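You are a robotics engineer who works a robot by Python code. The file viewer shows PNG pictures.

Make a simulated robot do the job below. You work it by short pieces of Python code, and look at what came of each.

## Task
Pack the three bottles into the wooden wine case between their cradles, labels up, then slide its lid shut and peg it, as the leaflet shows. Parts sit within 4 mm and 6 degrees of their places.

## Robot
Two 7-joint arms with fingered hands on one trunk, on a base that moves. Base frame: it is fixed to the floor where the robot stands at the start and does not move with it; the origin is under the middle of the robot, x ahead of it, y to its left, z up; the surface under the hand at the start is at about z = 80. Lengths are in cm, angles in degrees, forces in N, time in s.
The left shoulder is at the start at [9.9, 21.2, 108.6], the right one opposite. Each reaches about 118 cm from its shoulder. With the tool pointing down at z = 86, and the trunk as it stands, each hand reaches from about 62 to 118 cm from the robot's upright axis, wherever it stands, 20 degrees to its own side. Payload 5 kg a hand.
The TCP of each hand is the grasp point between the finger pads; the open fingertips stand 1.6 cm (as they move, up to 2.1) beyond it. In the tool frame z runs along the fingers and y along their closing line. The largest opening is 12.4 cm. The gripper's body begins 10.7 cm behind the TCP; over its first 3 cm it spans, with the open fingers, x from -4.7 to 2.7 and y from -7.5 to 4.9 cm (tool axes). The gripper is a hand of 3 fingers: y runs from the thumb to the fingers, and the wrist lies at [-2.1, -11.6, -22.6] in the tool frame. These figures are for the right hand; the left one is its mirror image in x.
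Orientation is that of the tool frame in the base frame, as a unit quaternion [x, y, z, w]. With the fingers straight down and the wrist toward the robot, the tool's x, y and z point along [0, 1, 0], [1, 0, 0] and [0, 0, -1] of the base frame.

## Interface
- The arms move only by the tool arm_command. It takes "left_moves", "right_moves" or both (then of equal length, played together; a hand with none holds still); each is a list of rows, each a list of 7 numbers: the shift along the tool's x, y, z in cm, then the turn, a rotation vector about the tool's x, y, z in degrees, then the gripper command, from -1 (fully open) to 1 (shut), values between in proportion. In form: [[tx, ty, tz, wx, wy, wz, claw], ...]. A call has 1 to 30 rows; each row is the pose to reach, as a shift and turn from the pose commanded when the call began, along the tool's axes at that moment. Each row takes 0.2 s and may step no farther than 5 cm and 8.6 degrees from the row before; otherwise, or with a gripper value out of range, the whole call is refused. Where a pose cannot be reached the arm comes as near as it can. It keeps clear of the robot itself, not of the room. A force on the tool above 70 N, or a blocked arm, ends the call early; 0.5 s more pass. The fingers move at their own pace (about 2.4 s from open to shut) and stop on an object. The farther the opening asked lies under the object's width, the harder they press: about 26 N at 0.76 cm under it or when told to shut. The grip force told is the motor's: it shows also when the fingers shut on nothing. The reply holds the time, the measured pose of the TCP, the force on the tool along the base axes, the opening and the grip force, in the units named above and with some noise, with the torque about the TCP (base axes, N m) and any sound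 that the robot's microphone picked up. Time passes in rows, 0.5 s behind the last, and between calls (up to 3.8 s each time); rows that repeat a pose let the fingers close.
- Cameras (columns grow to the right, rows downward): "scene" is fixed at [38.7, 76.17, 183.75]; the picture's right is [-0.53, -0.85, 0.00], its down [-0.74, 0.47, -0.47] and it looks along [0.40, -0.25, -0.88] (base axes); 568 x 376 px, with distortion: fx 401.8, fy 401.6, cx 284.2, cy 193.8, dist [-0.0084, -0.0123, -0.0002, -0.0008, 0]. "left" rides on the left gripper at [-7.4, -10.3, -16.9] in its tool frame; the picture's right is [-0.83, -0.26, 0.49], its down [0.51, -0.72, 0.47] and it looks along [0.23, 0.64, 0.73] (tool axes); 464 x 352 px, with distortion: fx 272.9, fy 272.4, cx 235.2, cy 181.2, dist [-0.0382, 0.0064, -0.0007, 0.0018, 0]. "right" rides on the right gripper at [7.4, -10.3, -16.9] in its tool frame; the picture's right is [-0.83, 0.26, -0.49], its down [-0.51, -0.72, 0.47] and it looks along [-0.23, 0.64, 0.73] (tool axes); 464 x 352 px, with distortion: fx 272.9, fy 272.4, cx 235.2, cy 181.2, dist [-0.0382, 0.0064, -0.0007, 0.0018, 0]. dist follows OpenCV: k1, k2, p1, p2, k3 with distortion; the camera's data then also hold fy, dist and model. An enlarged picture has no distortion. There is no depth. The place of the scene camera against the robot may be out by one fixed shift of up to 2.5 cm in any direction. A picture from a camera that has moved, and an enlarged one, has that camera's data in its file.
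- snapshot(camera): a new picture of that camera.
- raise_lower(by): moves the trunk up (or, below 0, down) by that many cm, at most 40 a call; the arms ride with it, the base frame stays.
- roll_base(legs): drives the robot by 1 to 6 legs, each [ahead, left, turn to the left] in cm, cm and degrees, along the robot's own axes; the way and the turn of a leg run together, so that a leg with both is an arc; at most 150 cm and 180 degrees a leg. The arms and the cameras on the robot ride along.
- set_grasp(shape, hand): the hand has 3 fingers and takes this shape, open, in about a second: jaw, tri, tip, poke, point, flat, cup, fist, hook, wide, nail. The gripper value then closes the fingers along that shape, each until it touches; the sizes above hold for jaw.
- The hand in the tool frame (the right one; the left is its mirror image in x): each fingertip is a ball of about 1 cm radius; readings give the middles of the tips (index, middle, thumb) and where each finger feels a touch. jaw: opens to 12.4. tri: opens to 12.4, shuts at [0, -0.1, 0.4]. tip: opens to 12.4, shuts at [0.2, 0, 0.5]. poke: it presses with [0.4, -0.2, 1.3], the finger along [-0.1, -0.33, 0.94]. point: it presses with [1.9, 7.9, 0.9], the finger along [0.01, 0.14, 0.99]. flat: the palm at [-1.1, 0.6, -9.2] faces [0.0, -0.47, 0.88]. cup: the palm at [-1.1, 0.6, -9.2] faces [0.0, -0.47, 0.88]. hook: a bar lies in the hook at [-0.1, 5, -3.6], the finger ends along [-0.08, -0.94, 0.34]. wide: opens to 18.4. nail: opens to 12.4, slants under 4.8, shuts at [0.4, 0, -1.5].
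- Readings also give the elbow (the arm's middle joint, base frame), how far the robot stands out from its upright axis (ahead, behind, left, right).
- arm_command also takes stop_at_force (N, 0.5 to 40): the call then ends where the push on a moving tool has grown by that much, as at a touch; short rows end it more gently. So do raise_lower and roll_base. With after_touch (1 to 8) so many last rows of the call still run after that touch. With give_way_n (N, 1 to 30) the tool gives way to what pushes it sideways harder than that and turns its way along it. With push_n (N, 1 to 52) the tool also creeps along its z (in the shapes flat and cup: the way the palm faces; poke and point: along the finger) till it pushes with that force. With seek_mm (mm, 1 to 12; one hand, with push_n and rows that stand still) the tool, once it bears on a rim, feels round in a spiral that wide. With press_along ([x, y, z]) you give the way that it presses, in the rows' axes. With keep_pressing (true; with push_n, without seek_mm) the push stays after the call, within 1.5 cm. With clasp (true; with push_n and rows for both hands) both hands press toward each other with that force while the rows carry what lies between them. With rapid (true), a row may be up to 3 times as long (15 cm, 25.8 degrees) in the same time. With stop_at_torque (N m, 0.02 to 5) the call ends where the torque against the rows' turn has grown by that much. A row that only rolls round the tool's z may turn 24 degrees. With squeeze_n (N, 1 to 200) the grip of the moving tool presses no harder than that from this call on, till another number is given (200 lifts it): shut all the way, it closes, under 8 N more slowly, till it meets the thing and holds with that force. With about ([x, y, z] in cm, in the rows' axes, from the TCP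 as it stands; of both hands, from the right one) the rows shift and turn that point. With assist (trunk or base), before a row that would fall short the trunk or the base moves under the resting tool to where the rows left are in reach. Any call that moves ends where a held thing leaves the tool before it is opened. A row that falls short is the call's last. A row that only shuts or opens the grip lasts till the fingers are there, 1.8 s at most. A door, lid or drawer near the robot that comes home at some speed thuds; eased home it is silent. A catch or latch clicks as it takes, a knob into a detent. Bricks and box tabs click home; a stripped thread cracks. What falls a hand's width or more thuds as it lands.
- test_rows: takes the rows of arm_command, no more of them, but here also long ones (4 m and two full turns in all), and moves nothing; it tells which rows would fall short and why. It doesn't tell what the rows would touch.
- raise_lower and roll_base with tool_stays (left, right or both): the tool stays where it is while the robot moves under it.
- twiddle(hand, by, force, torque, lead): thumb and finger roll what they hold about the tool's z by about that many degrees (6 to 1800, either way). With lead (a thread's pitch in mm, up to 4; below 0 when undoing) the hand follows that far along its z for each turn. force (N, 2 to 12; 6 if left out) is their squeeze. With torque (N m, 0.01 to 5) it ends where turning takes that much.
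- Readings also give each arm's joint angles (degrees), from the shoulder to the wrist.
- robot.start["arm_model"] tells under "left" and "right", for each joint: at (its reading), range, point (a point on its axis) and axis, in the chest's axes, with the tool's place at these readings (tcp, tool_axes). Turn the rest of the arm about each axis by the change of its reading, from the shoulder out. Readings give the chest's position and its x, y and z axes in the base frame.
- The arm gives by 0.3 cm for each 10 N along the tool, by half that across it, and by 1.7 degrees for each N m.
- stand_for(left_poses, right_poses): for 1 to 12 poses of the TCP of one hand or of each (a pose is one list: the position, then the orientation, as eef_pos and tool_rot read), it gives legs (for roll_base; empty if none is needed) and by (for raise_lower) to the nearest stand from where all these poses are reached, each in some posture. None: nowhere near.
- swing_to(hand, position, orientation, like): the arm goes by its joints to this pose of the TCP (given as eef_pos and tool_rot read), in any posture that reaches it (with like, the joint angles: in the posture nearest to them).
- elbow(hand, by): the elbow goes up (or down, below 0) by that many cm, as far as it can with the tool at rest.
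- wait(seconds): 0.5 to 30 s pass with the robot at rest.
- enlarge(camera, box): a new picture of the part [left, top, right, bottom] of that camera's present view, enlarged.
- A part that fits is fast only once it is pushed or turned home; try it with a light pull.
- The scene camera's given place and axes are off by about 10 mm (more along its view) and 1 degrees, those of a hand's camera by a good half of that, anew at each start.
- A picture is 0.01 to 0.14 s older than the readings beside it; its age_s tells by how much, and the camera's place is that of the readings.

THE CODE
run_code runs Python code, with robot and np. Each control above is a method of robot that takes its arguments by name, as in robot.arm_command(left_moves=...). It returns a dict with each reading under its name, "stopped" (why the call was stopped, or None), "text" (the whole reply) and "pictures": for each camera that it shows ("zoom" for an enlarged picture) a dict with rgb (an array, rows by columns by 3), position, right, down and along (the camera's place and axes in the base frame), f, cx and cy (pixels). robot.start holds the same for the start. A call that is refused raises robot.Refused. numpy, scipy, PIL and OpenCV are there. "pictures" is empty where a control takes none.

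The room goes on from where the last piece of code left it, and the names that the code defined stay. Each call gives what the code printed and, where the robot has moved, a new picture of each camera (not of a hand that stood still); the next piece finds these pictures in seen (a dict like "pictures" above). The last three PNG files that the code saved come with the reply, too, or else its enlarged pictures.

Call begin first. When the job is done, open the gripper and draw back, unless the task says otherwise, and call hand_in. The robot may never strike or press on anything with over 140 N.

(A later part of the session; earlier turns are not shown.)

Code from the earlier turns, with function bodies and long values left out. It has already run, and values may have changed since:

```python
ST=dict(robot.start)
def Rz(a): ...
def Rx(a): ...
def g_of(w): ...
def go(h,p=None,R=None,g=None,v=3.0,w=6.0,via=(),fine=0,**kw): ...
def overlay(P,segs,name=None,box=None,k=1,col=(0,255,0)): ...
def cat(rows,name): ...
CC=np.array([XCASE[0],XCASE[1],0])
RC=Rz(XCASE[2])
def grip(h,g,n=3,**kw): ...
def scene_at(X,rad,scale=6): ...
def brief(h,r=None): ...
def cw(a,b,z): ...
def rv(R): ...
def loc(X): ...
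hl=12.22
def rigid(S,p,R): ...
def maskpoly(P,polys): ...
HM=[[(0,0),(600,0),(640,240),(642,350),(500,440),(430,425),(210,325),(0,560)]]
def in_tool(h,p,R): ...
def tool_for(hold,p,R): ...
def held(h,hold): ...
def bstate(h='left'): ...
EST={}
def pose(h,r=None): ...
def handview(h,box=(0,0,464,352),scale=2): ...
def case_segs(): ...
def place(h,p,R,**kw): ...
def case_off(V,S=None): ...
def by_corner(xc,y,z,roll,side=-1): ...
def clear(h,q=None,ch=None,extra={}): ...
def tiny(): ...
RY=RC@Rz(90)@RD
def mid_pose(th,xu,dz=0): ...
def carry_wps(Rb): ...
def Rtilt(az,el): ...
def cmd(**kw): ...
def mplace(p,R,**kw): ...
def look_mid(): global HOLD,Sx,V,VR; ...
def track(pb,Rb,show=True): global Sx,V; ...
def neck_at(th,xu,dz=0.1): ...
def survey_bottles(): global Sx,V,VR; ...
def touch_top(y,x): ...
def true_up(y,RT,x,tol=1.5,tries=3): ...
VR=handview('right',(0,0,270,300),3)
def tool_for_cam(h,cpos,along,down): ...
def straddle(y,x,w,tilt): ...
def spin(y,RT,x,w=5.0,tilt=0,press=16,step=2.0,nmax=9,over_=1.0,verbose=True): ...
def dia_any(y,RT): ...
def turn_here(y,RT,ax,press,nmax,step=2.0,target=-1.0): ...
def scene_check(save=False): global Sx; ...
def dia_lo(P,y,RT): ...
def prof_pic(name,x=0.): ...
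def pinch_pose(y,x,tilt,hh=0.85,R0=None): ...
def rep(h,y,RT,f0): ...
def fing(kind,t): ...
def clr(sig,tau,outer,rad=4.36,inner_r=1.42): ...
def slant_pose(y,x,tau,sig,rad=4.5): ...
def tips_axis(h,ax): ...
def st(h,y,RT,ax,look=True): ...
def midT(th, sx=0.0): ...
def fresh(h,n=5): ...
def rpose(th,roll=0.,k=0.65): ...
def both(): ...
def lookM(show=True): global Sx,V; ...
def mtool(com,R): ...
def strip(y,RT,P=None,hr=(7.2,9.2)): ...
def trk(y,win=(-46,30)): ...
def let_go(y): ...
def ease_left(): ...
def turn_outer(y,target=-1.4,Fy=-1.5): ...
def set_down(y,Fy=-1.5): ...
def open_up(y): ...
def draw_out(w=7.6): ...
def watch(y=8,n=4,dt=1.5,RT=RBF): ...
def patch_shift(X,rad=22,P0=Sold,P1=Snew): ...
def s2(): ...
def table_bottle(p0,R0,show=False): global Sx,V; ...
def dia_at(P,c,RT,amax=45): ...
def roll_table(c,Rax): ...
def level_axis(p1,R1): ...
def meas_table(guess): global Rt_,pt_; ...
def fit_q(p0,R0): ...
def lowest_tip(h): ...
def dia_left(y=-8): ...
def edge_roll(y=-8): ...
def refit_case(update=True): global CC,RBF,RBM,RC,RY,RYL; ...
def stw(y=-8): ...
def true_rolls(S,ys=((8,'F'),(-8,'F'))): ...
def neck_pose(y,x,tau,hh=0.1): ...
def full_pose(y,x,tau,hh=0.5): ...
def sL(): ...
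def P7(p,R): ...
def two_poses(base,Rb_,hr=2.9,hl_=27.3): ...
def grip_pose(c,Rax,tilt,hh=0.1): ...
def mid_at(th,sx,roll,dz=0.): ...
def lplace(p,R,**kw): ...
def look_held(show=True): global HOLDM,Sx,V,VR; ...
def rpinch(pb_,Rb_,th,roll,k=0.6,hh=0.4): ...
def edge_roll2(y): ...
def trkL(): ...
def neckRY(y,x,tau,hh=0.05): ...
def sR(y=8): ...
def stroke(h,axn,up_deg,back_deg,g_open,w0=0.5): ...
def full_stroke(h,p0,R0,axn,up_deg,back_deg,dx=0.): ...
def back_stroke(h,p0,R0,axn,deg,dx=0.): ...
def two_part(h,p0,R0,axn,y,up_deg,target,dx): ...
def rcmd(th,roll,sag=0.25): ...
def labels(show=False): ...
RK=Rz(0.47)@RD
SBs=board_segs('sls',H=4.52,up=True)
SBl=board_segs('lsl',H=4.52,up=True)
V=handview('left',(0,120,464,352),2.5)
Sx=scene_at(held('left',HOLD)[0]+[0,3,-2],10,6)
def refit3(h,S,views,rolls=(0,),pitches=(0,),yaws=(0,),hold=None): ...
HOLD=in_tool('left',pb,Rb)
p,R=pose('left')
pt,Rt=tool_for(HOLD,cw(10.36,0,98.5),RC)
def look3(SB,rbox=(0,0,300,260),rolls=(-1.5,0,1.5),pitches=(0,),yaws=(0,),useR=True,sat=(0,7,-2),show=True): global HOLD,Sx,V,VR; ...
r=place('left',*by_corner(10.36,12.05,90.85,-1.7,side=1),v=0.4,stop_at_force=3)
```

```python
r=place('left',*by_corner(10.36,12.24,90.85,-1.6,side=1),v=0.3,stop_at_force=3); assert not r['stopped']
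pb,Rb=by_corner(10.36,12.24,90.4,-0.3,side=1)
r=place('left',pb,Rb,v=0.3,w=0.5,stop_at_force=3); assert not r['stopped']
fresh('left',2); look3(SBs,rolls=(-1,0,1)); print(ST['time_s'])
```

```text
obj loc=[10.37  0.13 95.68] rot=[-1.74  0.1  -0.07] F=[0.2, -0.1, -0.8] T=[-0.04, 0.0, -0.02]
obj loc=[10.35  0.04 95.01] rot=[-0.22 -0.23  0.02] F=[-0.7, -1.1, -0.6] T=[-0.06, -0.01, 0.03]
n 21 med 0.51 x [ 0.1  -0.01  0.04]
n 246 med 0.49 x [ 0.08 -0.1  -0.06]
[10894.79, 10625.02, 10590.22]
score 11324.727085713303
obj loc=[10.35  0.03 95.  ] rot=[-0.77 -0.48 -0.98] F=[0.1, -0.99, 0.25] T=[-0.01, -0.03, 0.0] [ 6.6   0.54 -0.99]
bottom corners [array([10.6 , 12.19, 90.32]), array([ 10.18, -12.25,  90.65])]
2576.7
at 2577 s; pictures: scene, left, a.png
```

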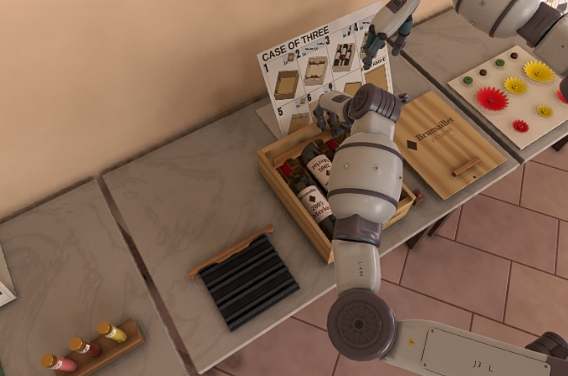

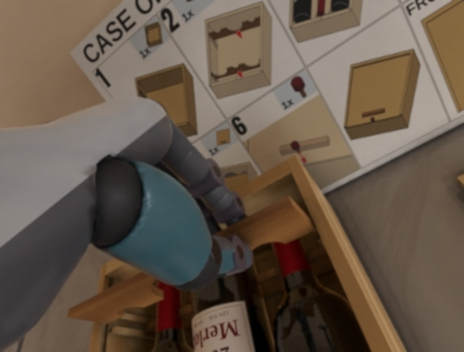

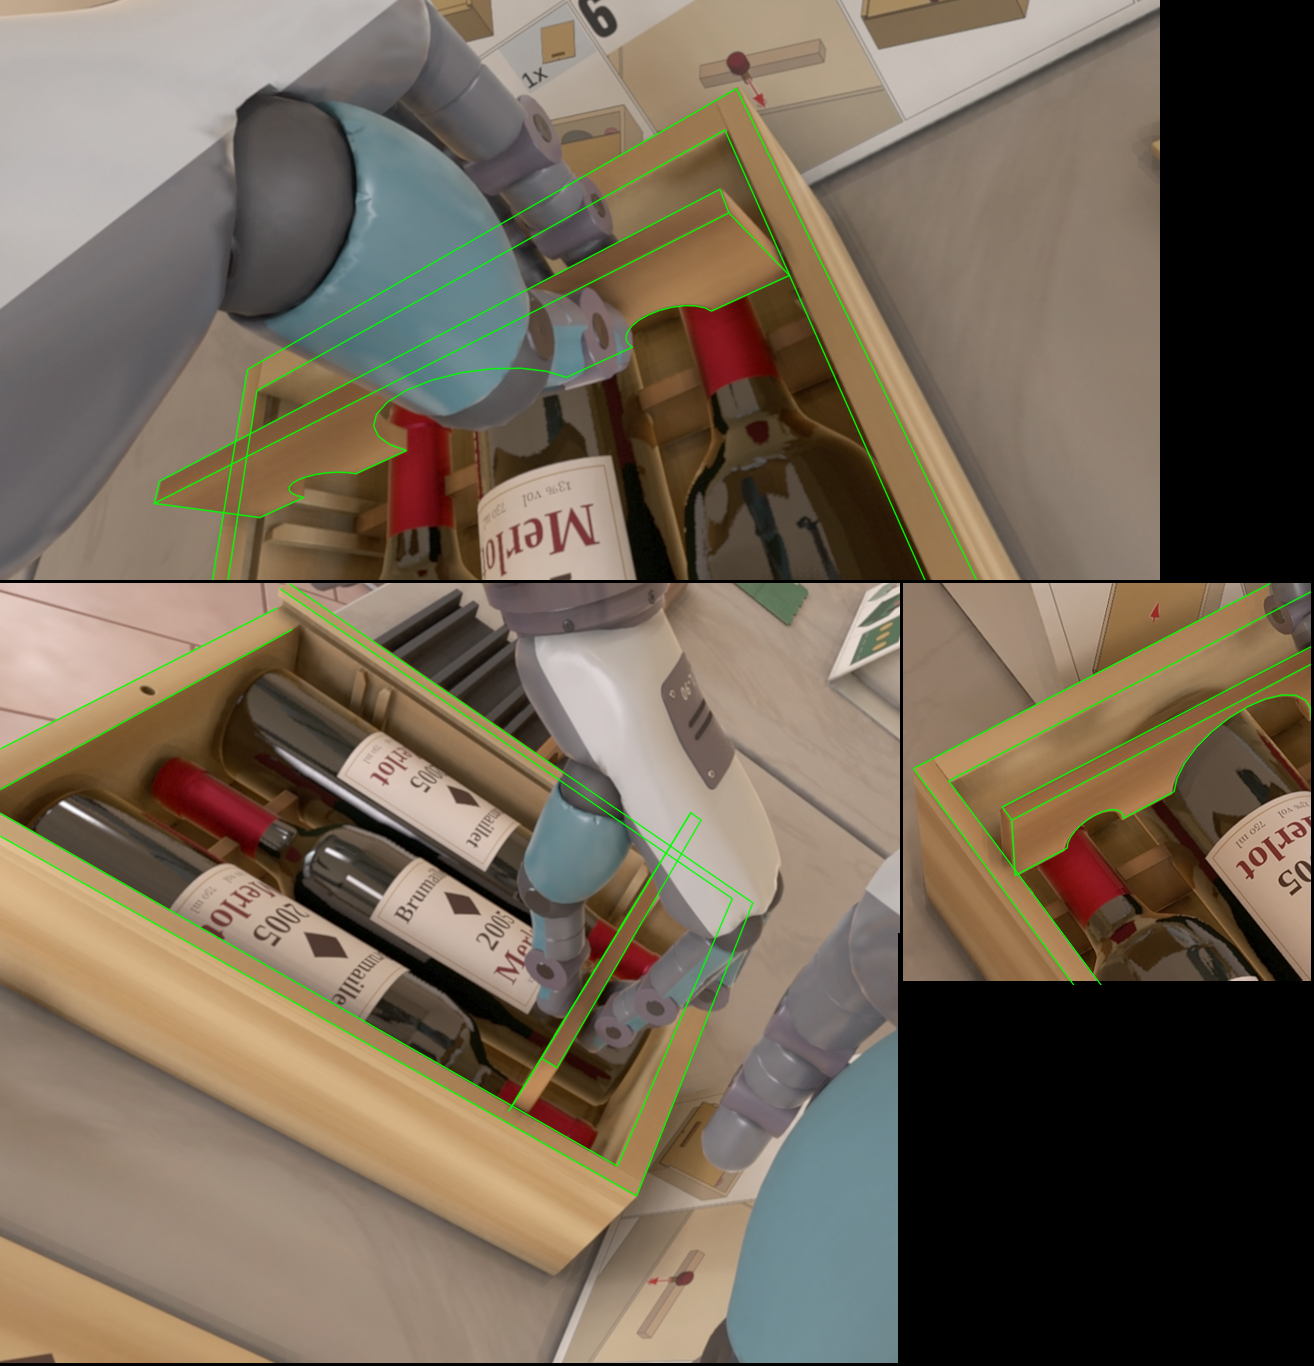

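```python
r=place('left',cw(10.34,-0.04,94.9),RC@Rz(-0.3),v=0.3,w=0.5,stop_at_force=3); assert not r['stopped']
r=place('left',cw(10.34,-0.04,93.6),RC@Rz(-0.3),v=0.3,stop_at_force=2.5); print(r['stopped'])
fresh('left',2); look3(SBs,rolls=(-1,0,1),yaws=(-0.7,0,0.7)); print(ST['time_s'])
```

```text
obj loc=[10.36 -0.03 94.87] rot=[ 0.03  0.1  -0.44] F=[-0.5, 0.3, -0.7] T=[-0.04, -0.03, -0.02]
obj loc=[10.36 -0.02 93.58] rot=[-0.01  0.08 -0.05] F=[0.1, -0.8, -0.7] T=[-0.03, -0.04, -0.04]
None
n 24 med 0.27 x [ 0.02 -0.06 -0.06]
n 212 med 0.3 x [ 0.07 -0.1  -0.07]
[10306.88, 10305.81, 10276.26, 10245.89, 10121.2]
score 10500.555683245839
obj loc=[10.33  0.01 93.5 ] rot=[-1.59 -0.27 -0.24] F=[0.21, 0.02, -0.15] T=[-0.03, 0.03, 0.01] [ 6.55  0.43 -0.92]
bottom corners [array([10.4 , 12.1 , 88.65]), array([ 10.3 , -12.33,  89.32])]
2581.1
at 2581 s; pictures: scene, left, a.png
```

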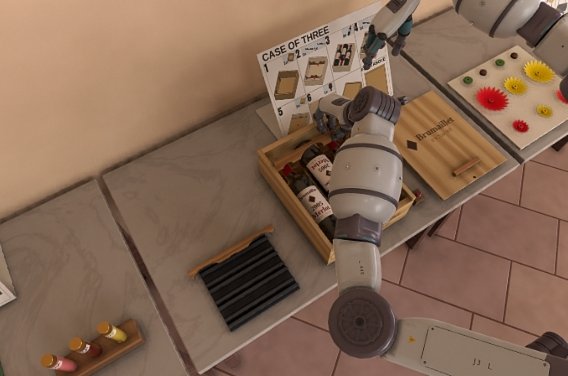

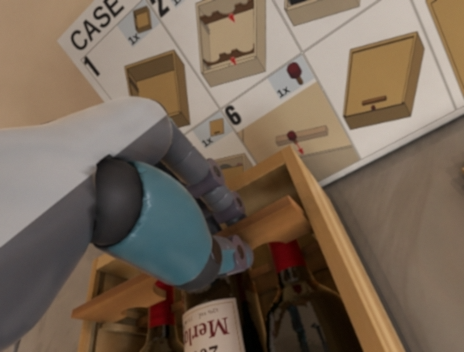

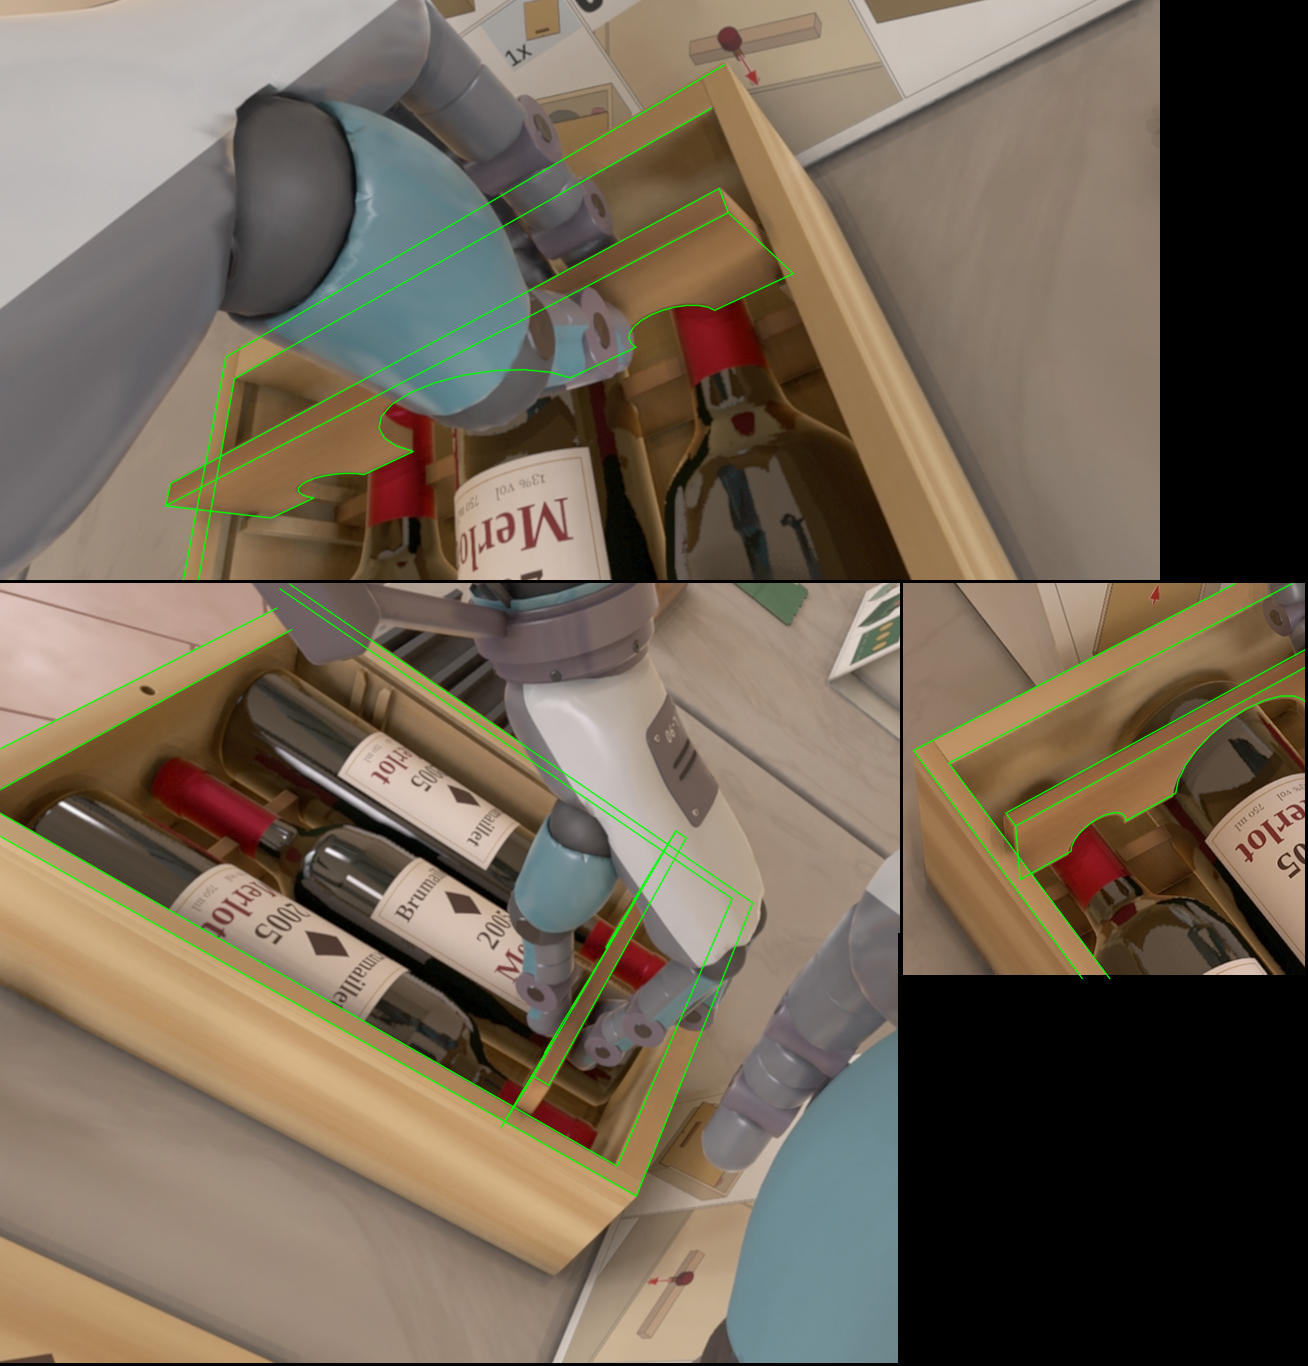

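```python
r=place('left',cw(10.35,-0.02,93.0),RC@Rx(0.2),v=0.4,w=0.8,stop_at_force=3); assert not r['stopped']
r=place('left',cw(10.35,-0.02,89.85),RC@Rx(0.2),v=0.4,stop_at_force=3); print(r['stopped'],brief('left'))
pb,Rb=held('left',HOLD)
if loc(pb)[2]<90.35:
    r=grip('left',g_of(2.4),3); print(brief('left'))
    p,R=pose('left'); r=go('left',p+[0,0,7],R,v=1.5,stop_at_force=4); assert not r['stopped']
    V=handview('left',(0,120,464,352),2.5); maskpoly(V,[np.array(HM[0])])
    VR=handview('right',(0,0,300,260),3)
    S_=rigid(SBs,cw(10.36,0,90.05),RC)+rigid(case_segs(),CC,RC)
    cat([[overlay(V,S_)],[overlay(VR,S_)]],'a.png')
```

```text
obj loc=[10.37 -0.03 92.94] rot=[-0.3  -0.07 -0.22] F=[-0.1, 0.8, 0.0] T=[0.0, 0.02, -0.05]
STOPPED: stopped in row 10 (left hand): the force on the tool changed by as much as was asked; the commanded pose now lies on the row's line, as far along as the tool got
obj loc=[10.37 -0.07 90.  ] rot=[ 0.24 -0.03  0.06] F=[0.5, -1.0, 0.6] T=[-0.01, -0.03, -0.04]
stopped in row 10 (left hand): the force on the tool changed by as much as was asked; the commanded pose now lies on the row's line, as far along as the tool got left p=[91.57 28.78 88.62] z=[ 0.04  0.07 -1.  ] y=[0.99 0.1  0.05] F=[0.5, -1.0, 0.6] T=[-0.01, -0.03, -0.04] open=0.02 gf=13.9 q=[96.9, 38.4, -66.2, 87.0, 39.0, -74.3, 50.4] touch=[[-0.89, 0.25, 0.51], [1.65, 0.43, 0.51], [-0.12, -0.59, 0.37]] stop=stopped in row 10 (left hand): the force on the tool changed by as much as was asked; the commanded pose now lies on the row's line, as far along as the tool got
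left p=[91.04 28.75 88.82] z=[ 0.05  0.08 -1.  ] y=[0.99 0.11 0.06] F=[-7.34, 0.03, 1.45] T=[0.02, -0.56, 0.33] open=2.66 gf=0.1 q=[96.6, 38.7, -66.3, 88.1, 37.9, -74.6, 51.7] touch=[None, [1.48, 5.62, -1.78], None] stop=None
at 2591 s; pictures: scene, left, a.png
```

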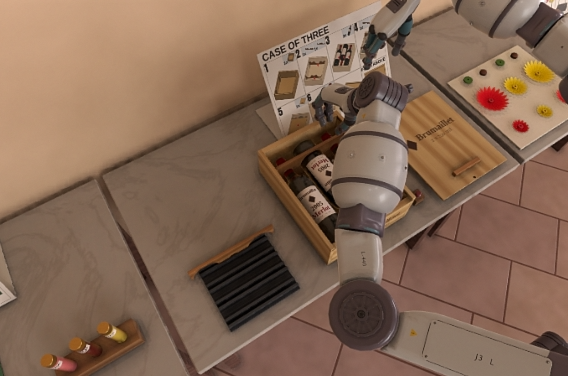

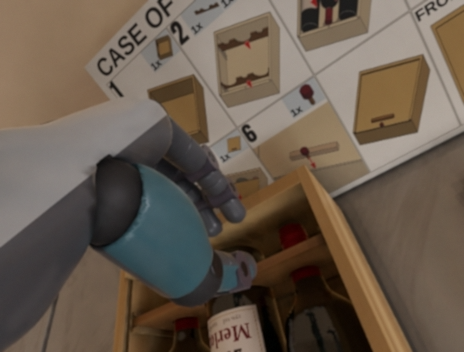

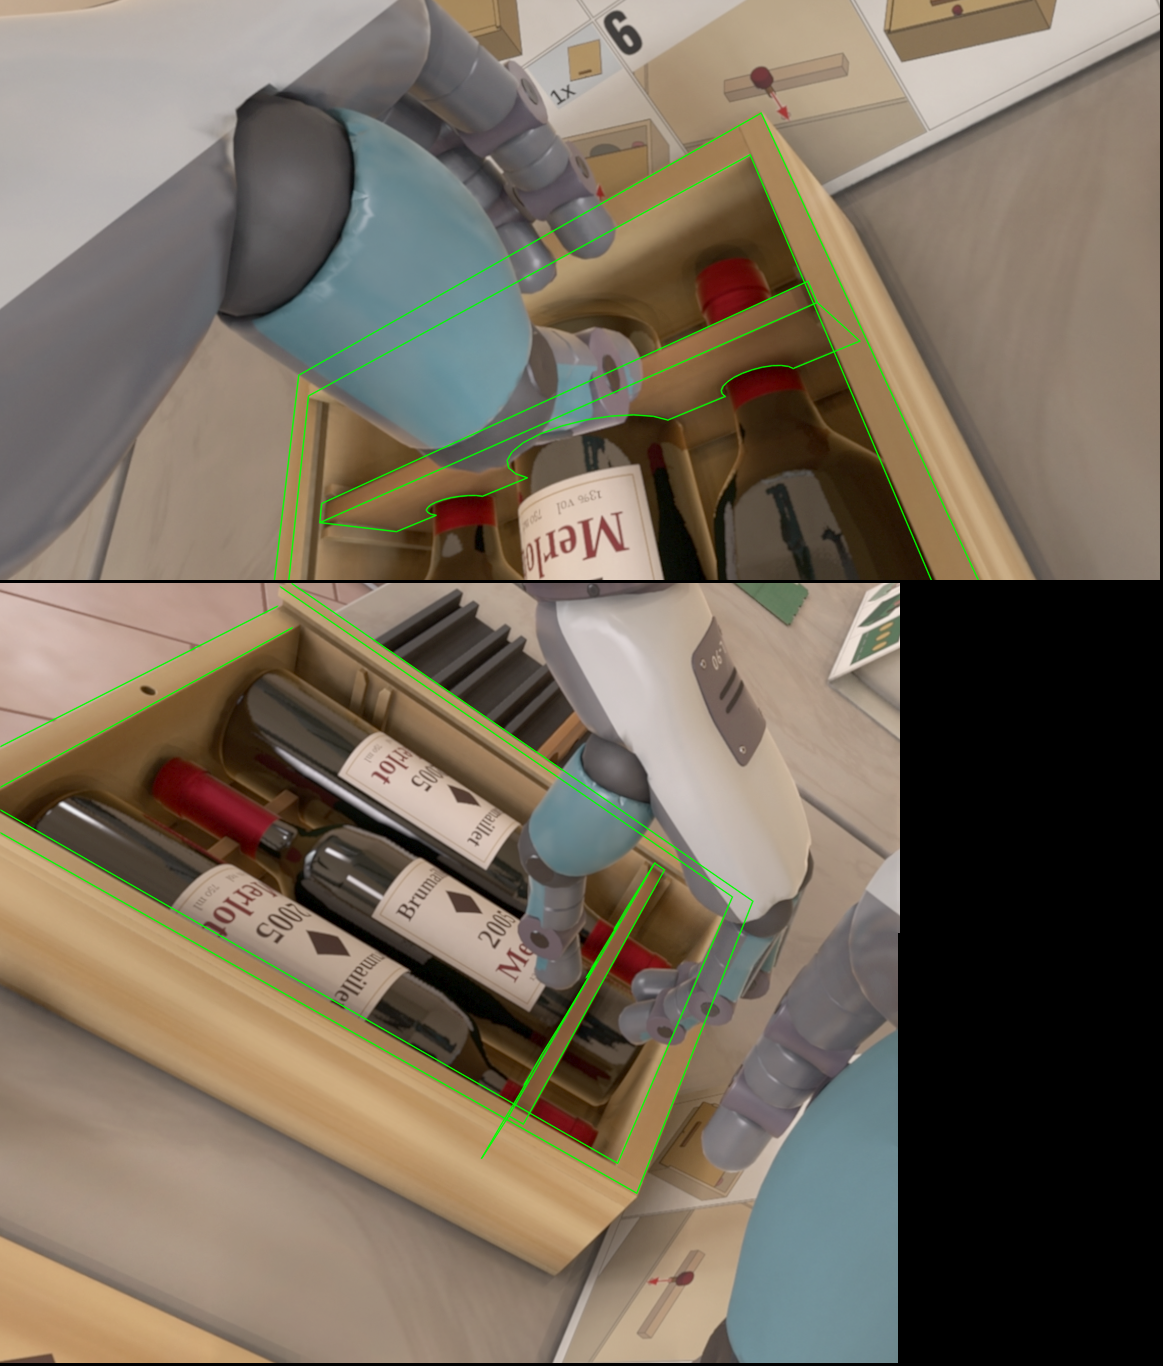

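```python
p,R=pose('left')
r=go('left',(79.06,67.67,102),RK,via=[(p+[0,0,6],R)],v=3); assert not r['stopped']
S=labels(True)
```

```text
case step [0.01 0.02 0.05] now [80.91 35.2   0.  ] 0.79
2594.7 [(8, [-8.5, -0.23, 7693.0]), (0, [3.85, 0.27, 7679.0]), (-8, [-8.39, 0.06, 7633.0])]
at 2595 s; pictures: scene, left, a.png
```

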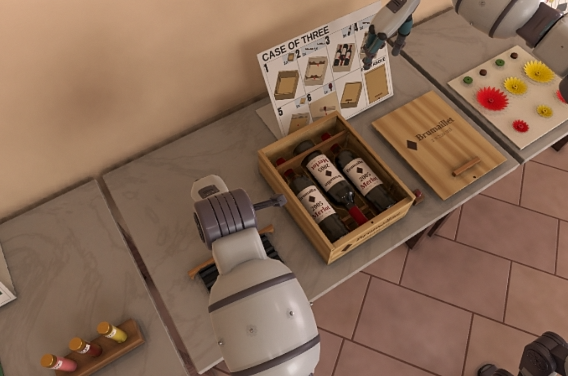

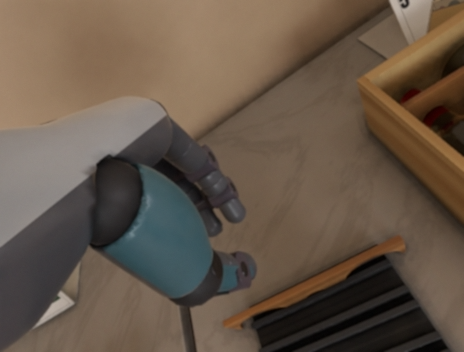

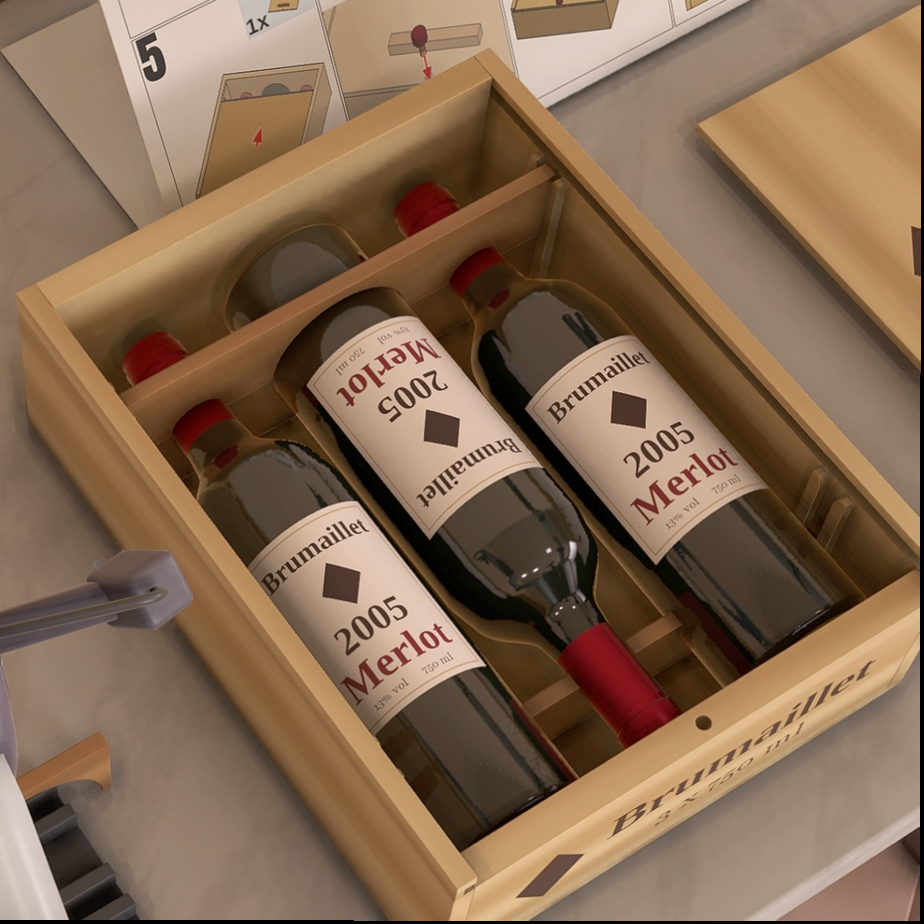

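```python
pb0=np.array([79.06,67.67,85.27]); Rb0=Rz(.47)
RK2=Rz(3.0)@RK   # the board ends up ~3 deg yawed in the fingers, so meet it that way
pg=pb0+Rb0@[0,-0.2,-1.15]
r=go('left',pg+[0,0,4],RK2,fine=1); assert not r['stopped']
r=go('left',pg,RK2,v=0.6,stop_at_force=4); assert not r['stopped']
r=grip('left',1,6,squeeze_n=14); print(brief('left'),ST['left_fingertips'])
fresh('left',2)
HOLD=in_tool('left',pb0,Rb0)
p,R=pose('left')
r=go('left',p+[0,0,3.0],R,v=0.8); assert not r['stopped']
fresh('left',3); print(brief('left'),ST['left_fingertips'])
V=handview('left',(0,120,464,352),2.5); maskpoly(V,[np.array(HM[0])])
Sx=scene_at(held('left',HOLD)[0]+[0,3,-2],12,6)
pb,Rb=refit3('left',SBl,[V,Sx],rolls=(-2,0,2),pitches=(-5,0,5),yaws=(-3,0,3)); HOLD=in_tool('left',pb,Rb); print(pb,rv(Rb),HOLD[0],ST['time_s'])
S_=rigid(SBl,pb,Rb); cat([[overlay(V,S_),overlay(Sx,S_)]],'a.png')
```

```text
left p=[79.12 67.48 84.16] z=[ 0.  0. -1.] y=[1.   0.06 0.  ] F=[0.57, 0.12, 0.2] T=[0.02, 0.02, -0.03] open=0.47 gf=14.1 q=[82.9, 71.2, -57.5, 84.0, 68.9, -49.7, 16.8] touch=[[-0.69, 0.21, 0.48], [1.6, 0.32, 0.48], [-0.05, -0.59, 0.3]] stop=None [[-0.83, 0.91, 0.42], [1.59, 1.06, 0.52], [0.0, -1.39, 0.32]]
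left p=[79.08 67.51 87.08] z=[ 0.  0. -1.] y=[1.   0.06 0.  ] F=[-0.16, 0.21, 0.08] T=[-0.01, -0.01, 0.0] open=0.37 gf=13.5 q=[84.3, 71.9, -56.3, 85.2, 69.5, -52.6, 16.8] touch=[[-0.8, 0.24, 0.45], [1.49, 0.21, 0.54], [-0.06, -0.62, 0.33]] stop=None [[-0.77, 0.88, 0.55], [1.53, 0.9, 0.44], [0.0, -1.39, 0.32]]
[10673.86, 10656.55, 10578.08, 10513.02, 10445.42]
score 11169.388351256333
[78.9  67.72 88.32] [-0.53  0.99  4.33] [ 0.22 -0.17 -1.24] 2605.9
at 2606 s; pictures: scene, left, a.png
```

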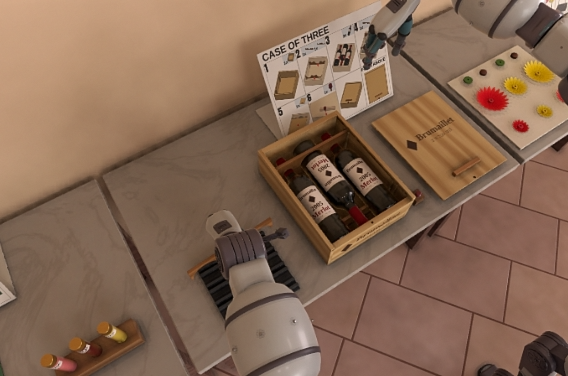

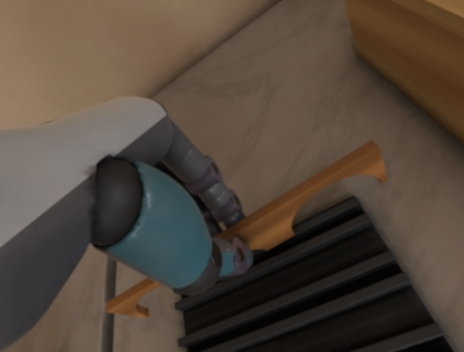

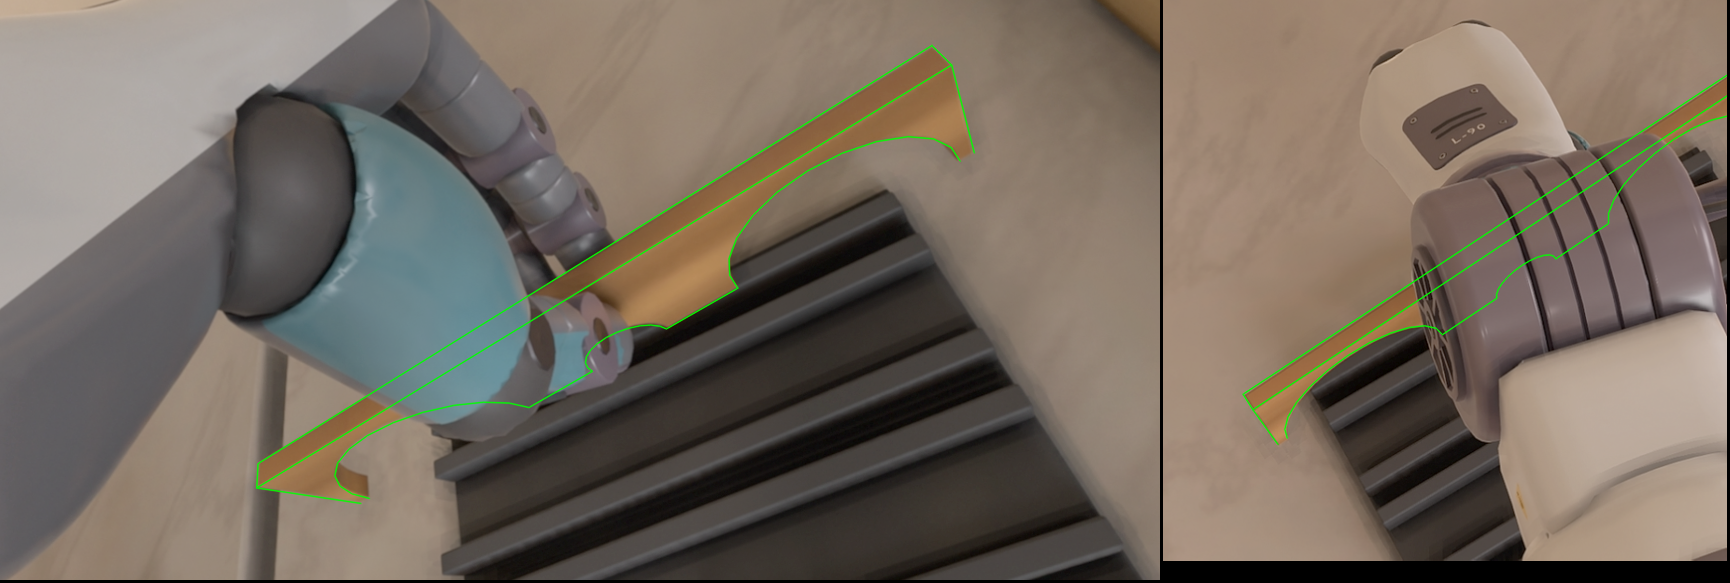

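```python
r=go('right',cw(-3,-27,105),RY); assert not r['stopped']; print(clear('right'))
fresh('left',2)
p,R=pose('left')
r=go('left',p+[0,0,10.5],R,v=2); assert not r['stopped']
pt,Rt=tool_for(HOLD,cw(-10.36,0,98.5),RC)
r=go('left',pt,Rt,v=3); assert not r['stopped']
r=place('left',cw(-10.36,0,96.6),RC,v=1,fine=1); assert not r['stopped']
print(clear('left'))
fresh('right',2); fresh('left',4)
look3(SBl,yaws=(-1.5,0,1.5))
```

```text
{}
obj loc=[-10.42  -0.01  96.63] rot=[ 0.26 -0.16  0.  ] F=[0.6, 0.7, -0.2] T=[0.0, -0.03, 0.03]
{}
n 94 med 0.14 x [ 0.02 -0.11 -0.01]
n 167 med 0.26 x [ 0.06 -0.13  0.08]
[14280.63, 14276.73, 14234.81, 14219.26, 14160.51]
score 14542.275648489189
obj loc=[-10.41   0.1   96.58] rot=[ 1.89 -0.3  -0.33] F=[0.03, 0.1, -0.42] T=[-0.01, -0.01, -0.02] [ 0.23 -0.16 -1.24]
bottom corners [array([-10.32,  12.46,  92.46]), array([-10.45, -11.96,  91.66])]
at 2619 s; pictures: scene, right, left, a.png
```

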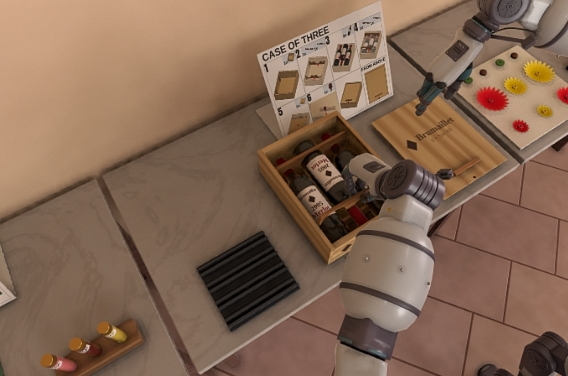

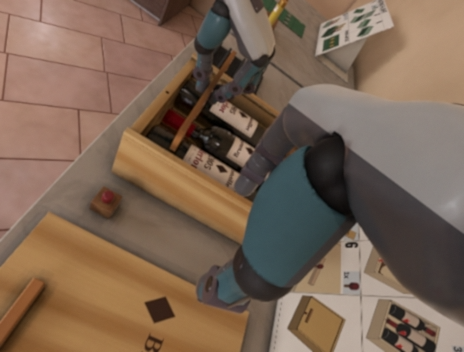

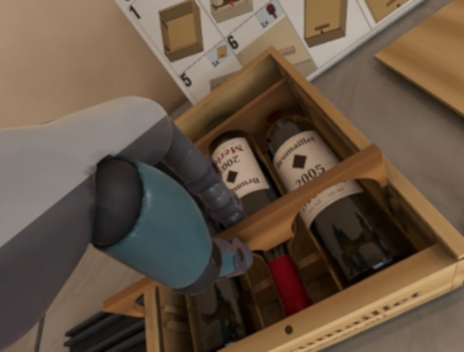

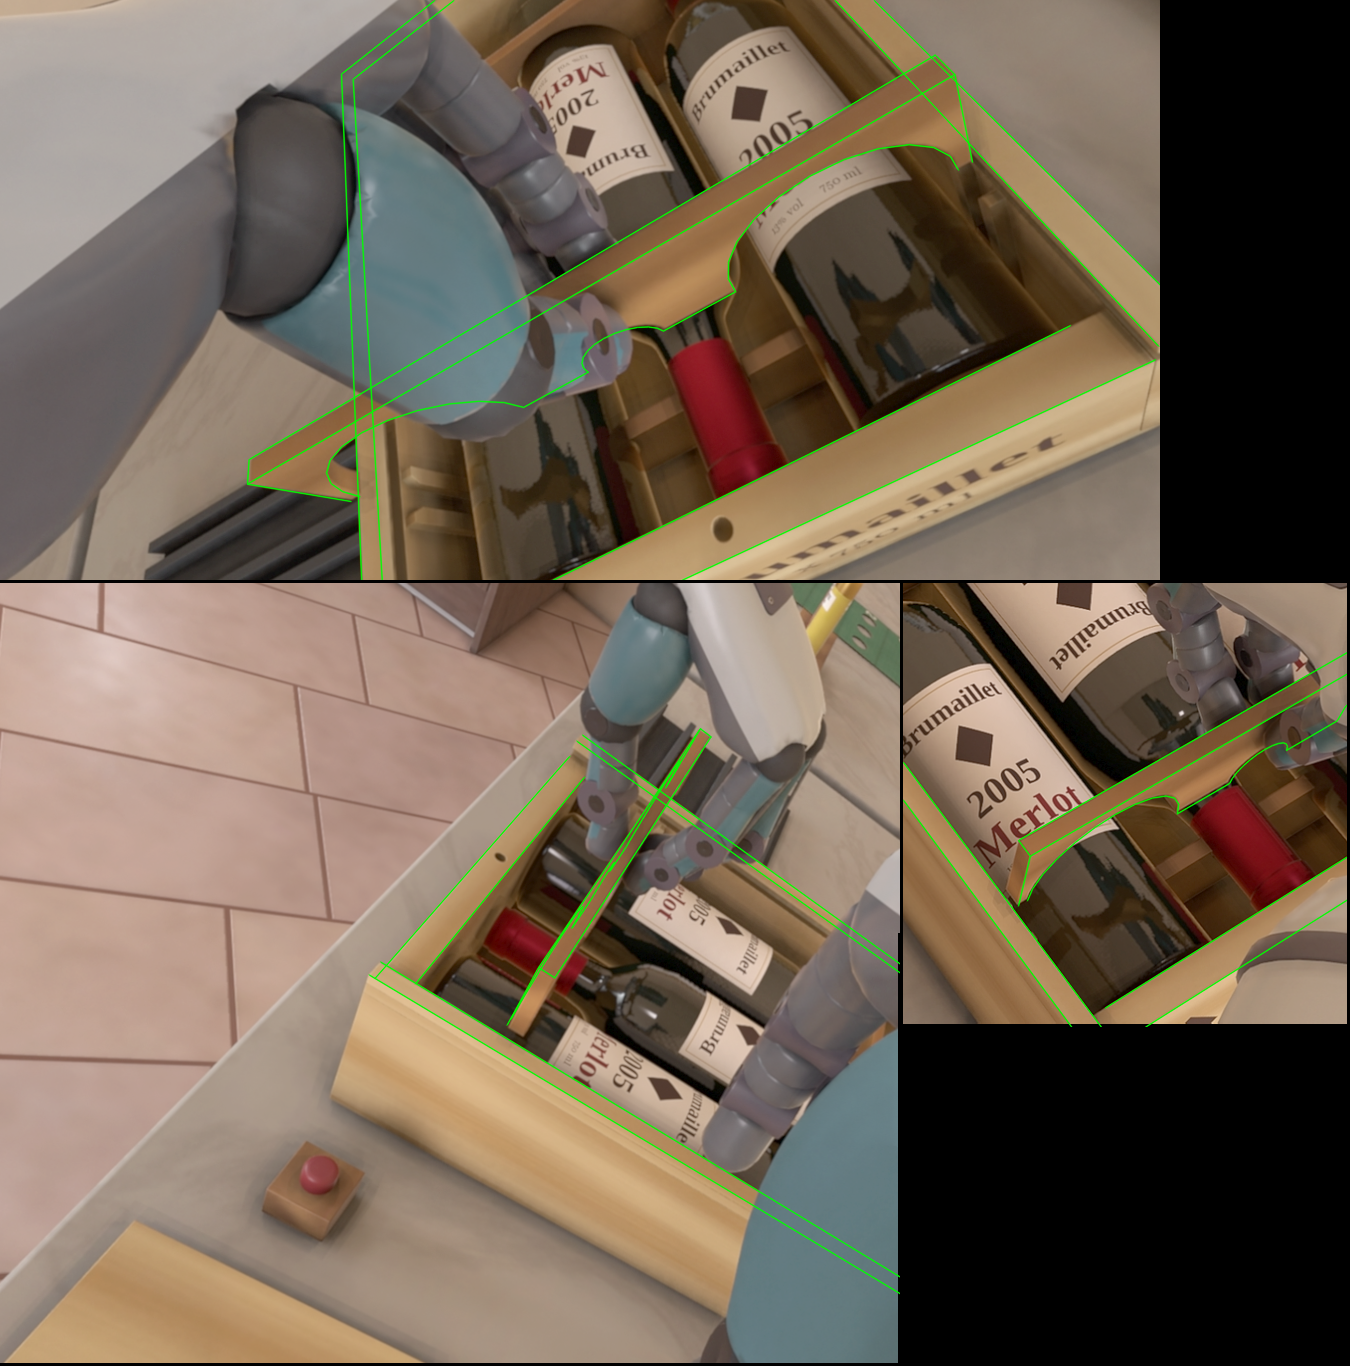

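```python
r=place('left',*by_corner(-10.36,12.0,91.9,-1.5,side=1),v=0.6,w=1.5,fine=1); assert not r['stopped']
fresh('left',3); look3(SBl,rolls=(-1,0,1),show=False); print(ST['time_s'])
r=place('left',*by_corner(-10.36,12.05,90.85,-1.7,side=1),v=0.4,stop_at_force=3); assert not r['stopped']
fresh('left',3); look3(SBl,rolls=(-1,0,1)); print(ST['time_s'])
```

```text
obj loc=[-10.38  -0.16  96.75] rot=[-1.87 -0.08  0.14] F=[-0.2, 0.3, -0.3] T=[0.0, 0.03, 0.01]
n 93 med 0.16 x [ 0.05 -0.1   0.06]
n 173 med 0.26 x [ 0.06 -0.12  0.07]
[13502.47, 13464.31, 11680.51]
score 13882.149796316819
obj loc=[-10.42  -0.15  96.68] rot=[-3.29 -0.04 -1.4 ] F=[-0.01, 0.43, -0.15] T=[0.01, -0.04, -0.03] [ 0.24 -0.14 -1.21]
bottom corners [array([-10.13,  11.78,  91.46]), array([-10.72, -12.61,  92.86])]
2622.8
obj loc=[-10.38  -0.06  95.78] rot=[-1.91 -0.05 -0.09] F=[-0.4, -1.1, -0.8] T=[0.02, -0.01, 0.0]
n 91 med 0.15 x [-0.01 -0.14  0.07]
n 170 med 0.26 x [ 0.06 -0.13  0.08]
[14137.03, 14135.4, 14127.82]
score 14498.232295175754
obj loc=[-10.36  -0.05  95.81] rot=[-1.61  0.3   0.65] F=[-0.18, -0.06, -0.04] T=[0.01, 0.03, 0.0] [ 0.17 -0.11 -1.21]
bottom corners [array([-10.52,  12.04,  90.95]), array([-10.24, -12.39,  91.64])]
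2625.6
at 2626 s; pictures: scene, left, a.png
```

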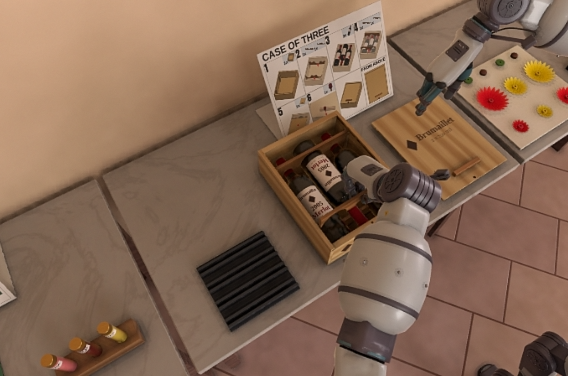

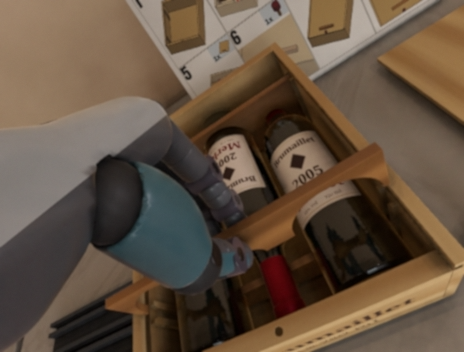

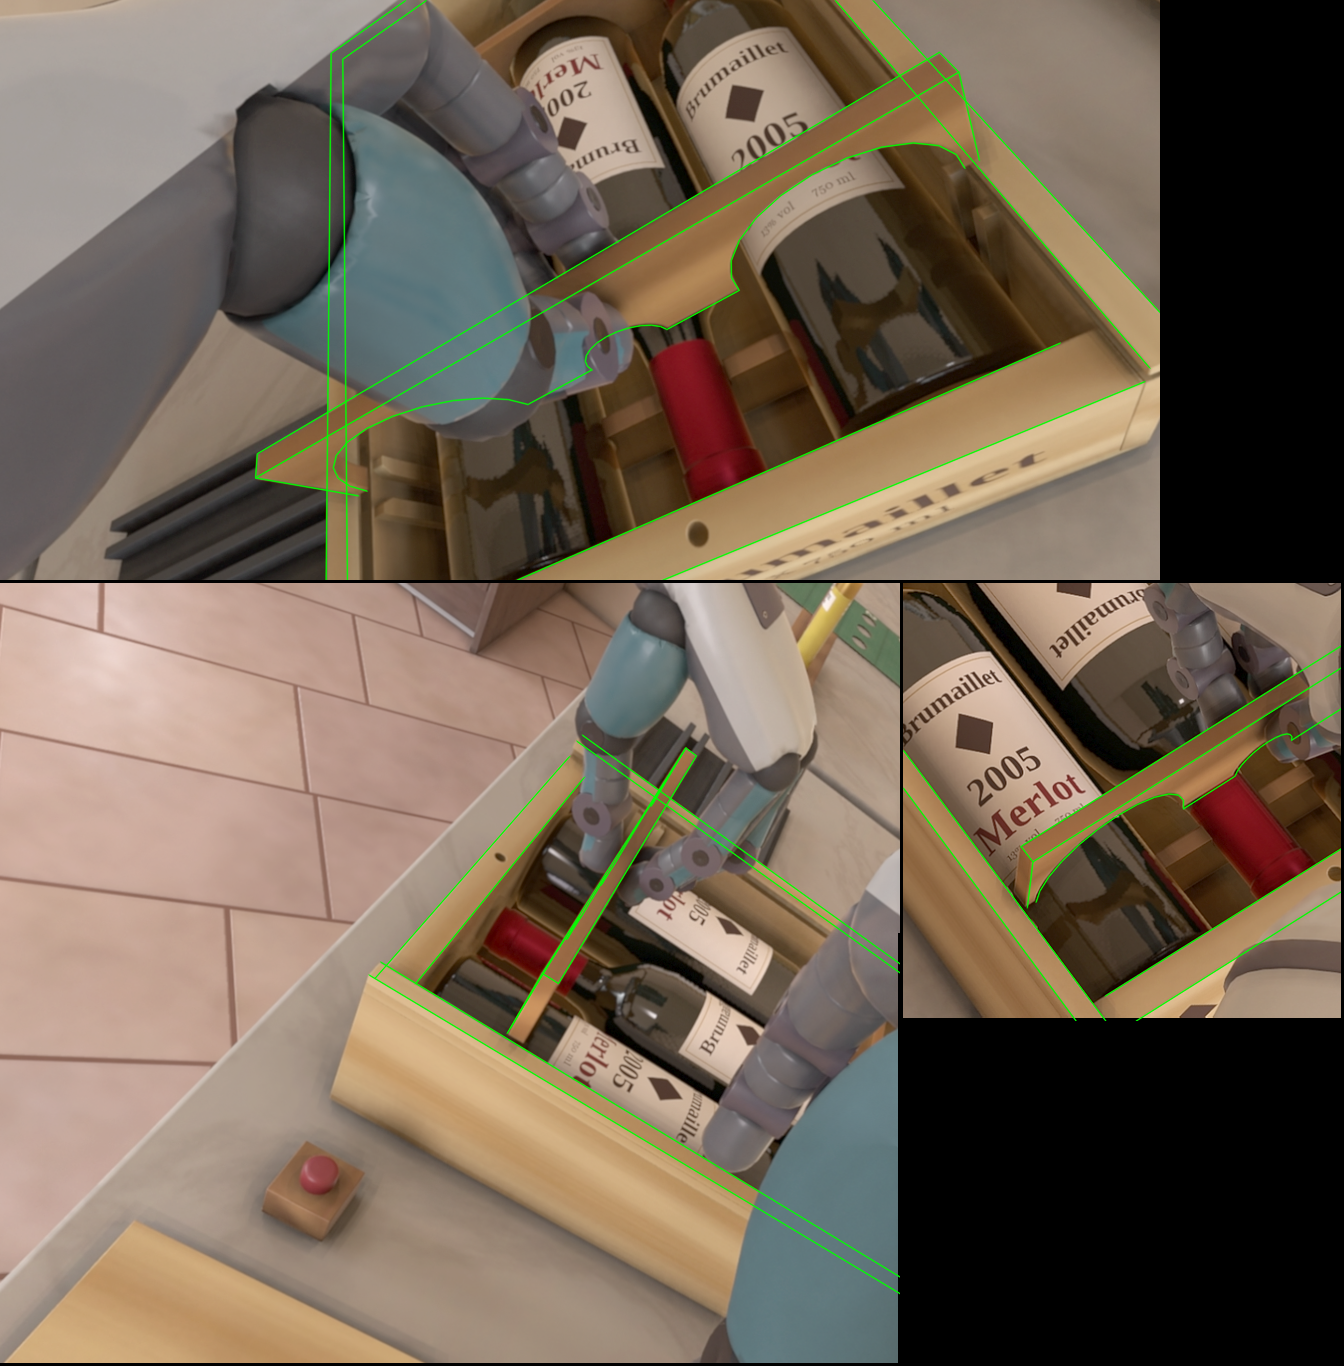

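```python
r=place('left',*by_corner(-10.38,12.21,90.8,-1.7,side=1),v=0.3,stop_at_force=3); assert not r['stopped']
pb,Rb=by_corner(-10.38,12.21,90.4,-0.2,side=1)
r=place('left',pb,Rb,v=0.3,w=0.5,stop_at_force=3); assert not r['stopped']
fresh('left',2); look3(SBl,rolls=(-1,0,1),yaws=(-1,0,1)); print(ST['time_s'])
```

```text
obj loc=[-10.38   0.09  95.71] rot=[-1.23  0.15  0.19] F=[-0.4, -0.3, -0.2] T=[0.0, 0.02, 0.01]
obj loc=[-10.34   0.02  94.98] rot=[-0.04 -0.    0.17] F=[0.6, -0.2, 0.3] T=[-0.01, 0.03, 0.02]
n 91 med 0.18 x [ 0.03 -0.01  0.08]
n 168 med 0.25 x [ 0.07 -0.13  0.07]
[14123.97, 14120.75, 14120.26, 14116.57, 14113.22]
score 14428.68393210775
obj loc=[-10.34   0.13  94.96] rot=[-0.41 -0.1   0.07] F=[-0.07, 0.58, -0.44] T=[0.01, 0.0, 0.01] [ 0.23 -0.13 -1.24]
bottom corners [array([-10.35,  12.32,  90.36]), array([-10.32, -12.12,  90.53])]
2628.8
at 2629 s; pictures: scene, left, a.png
```

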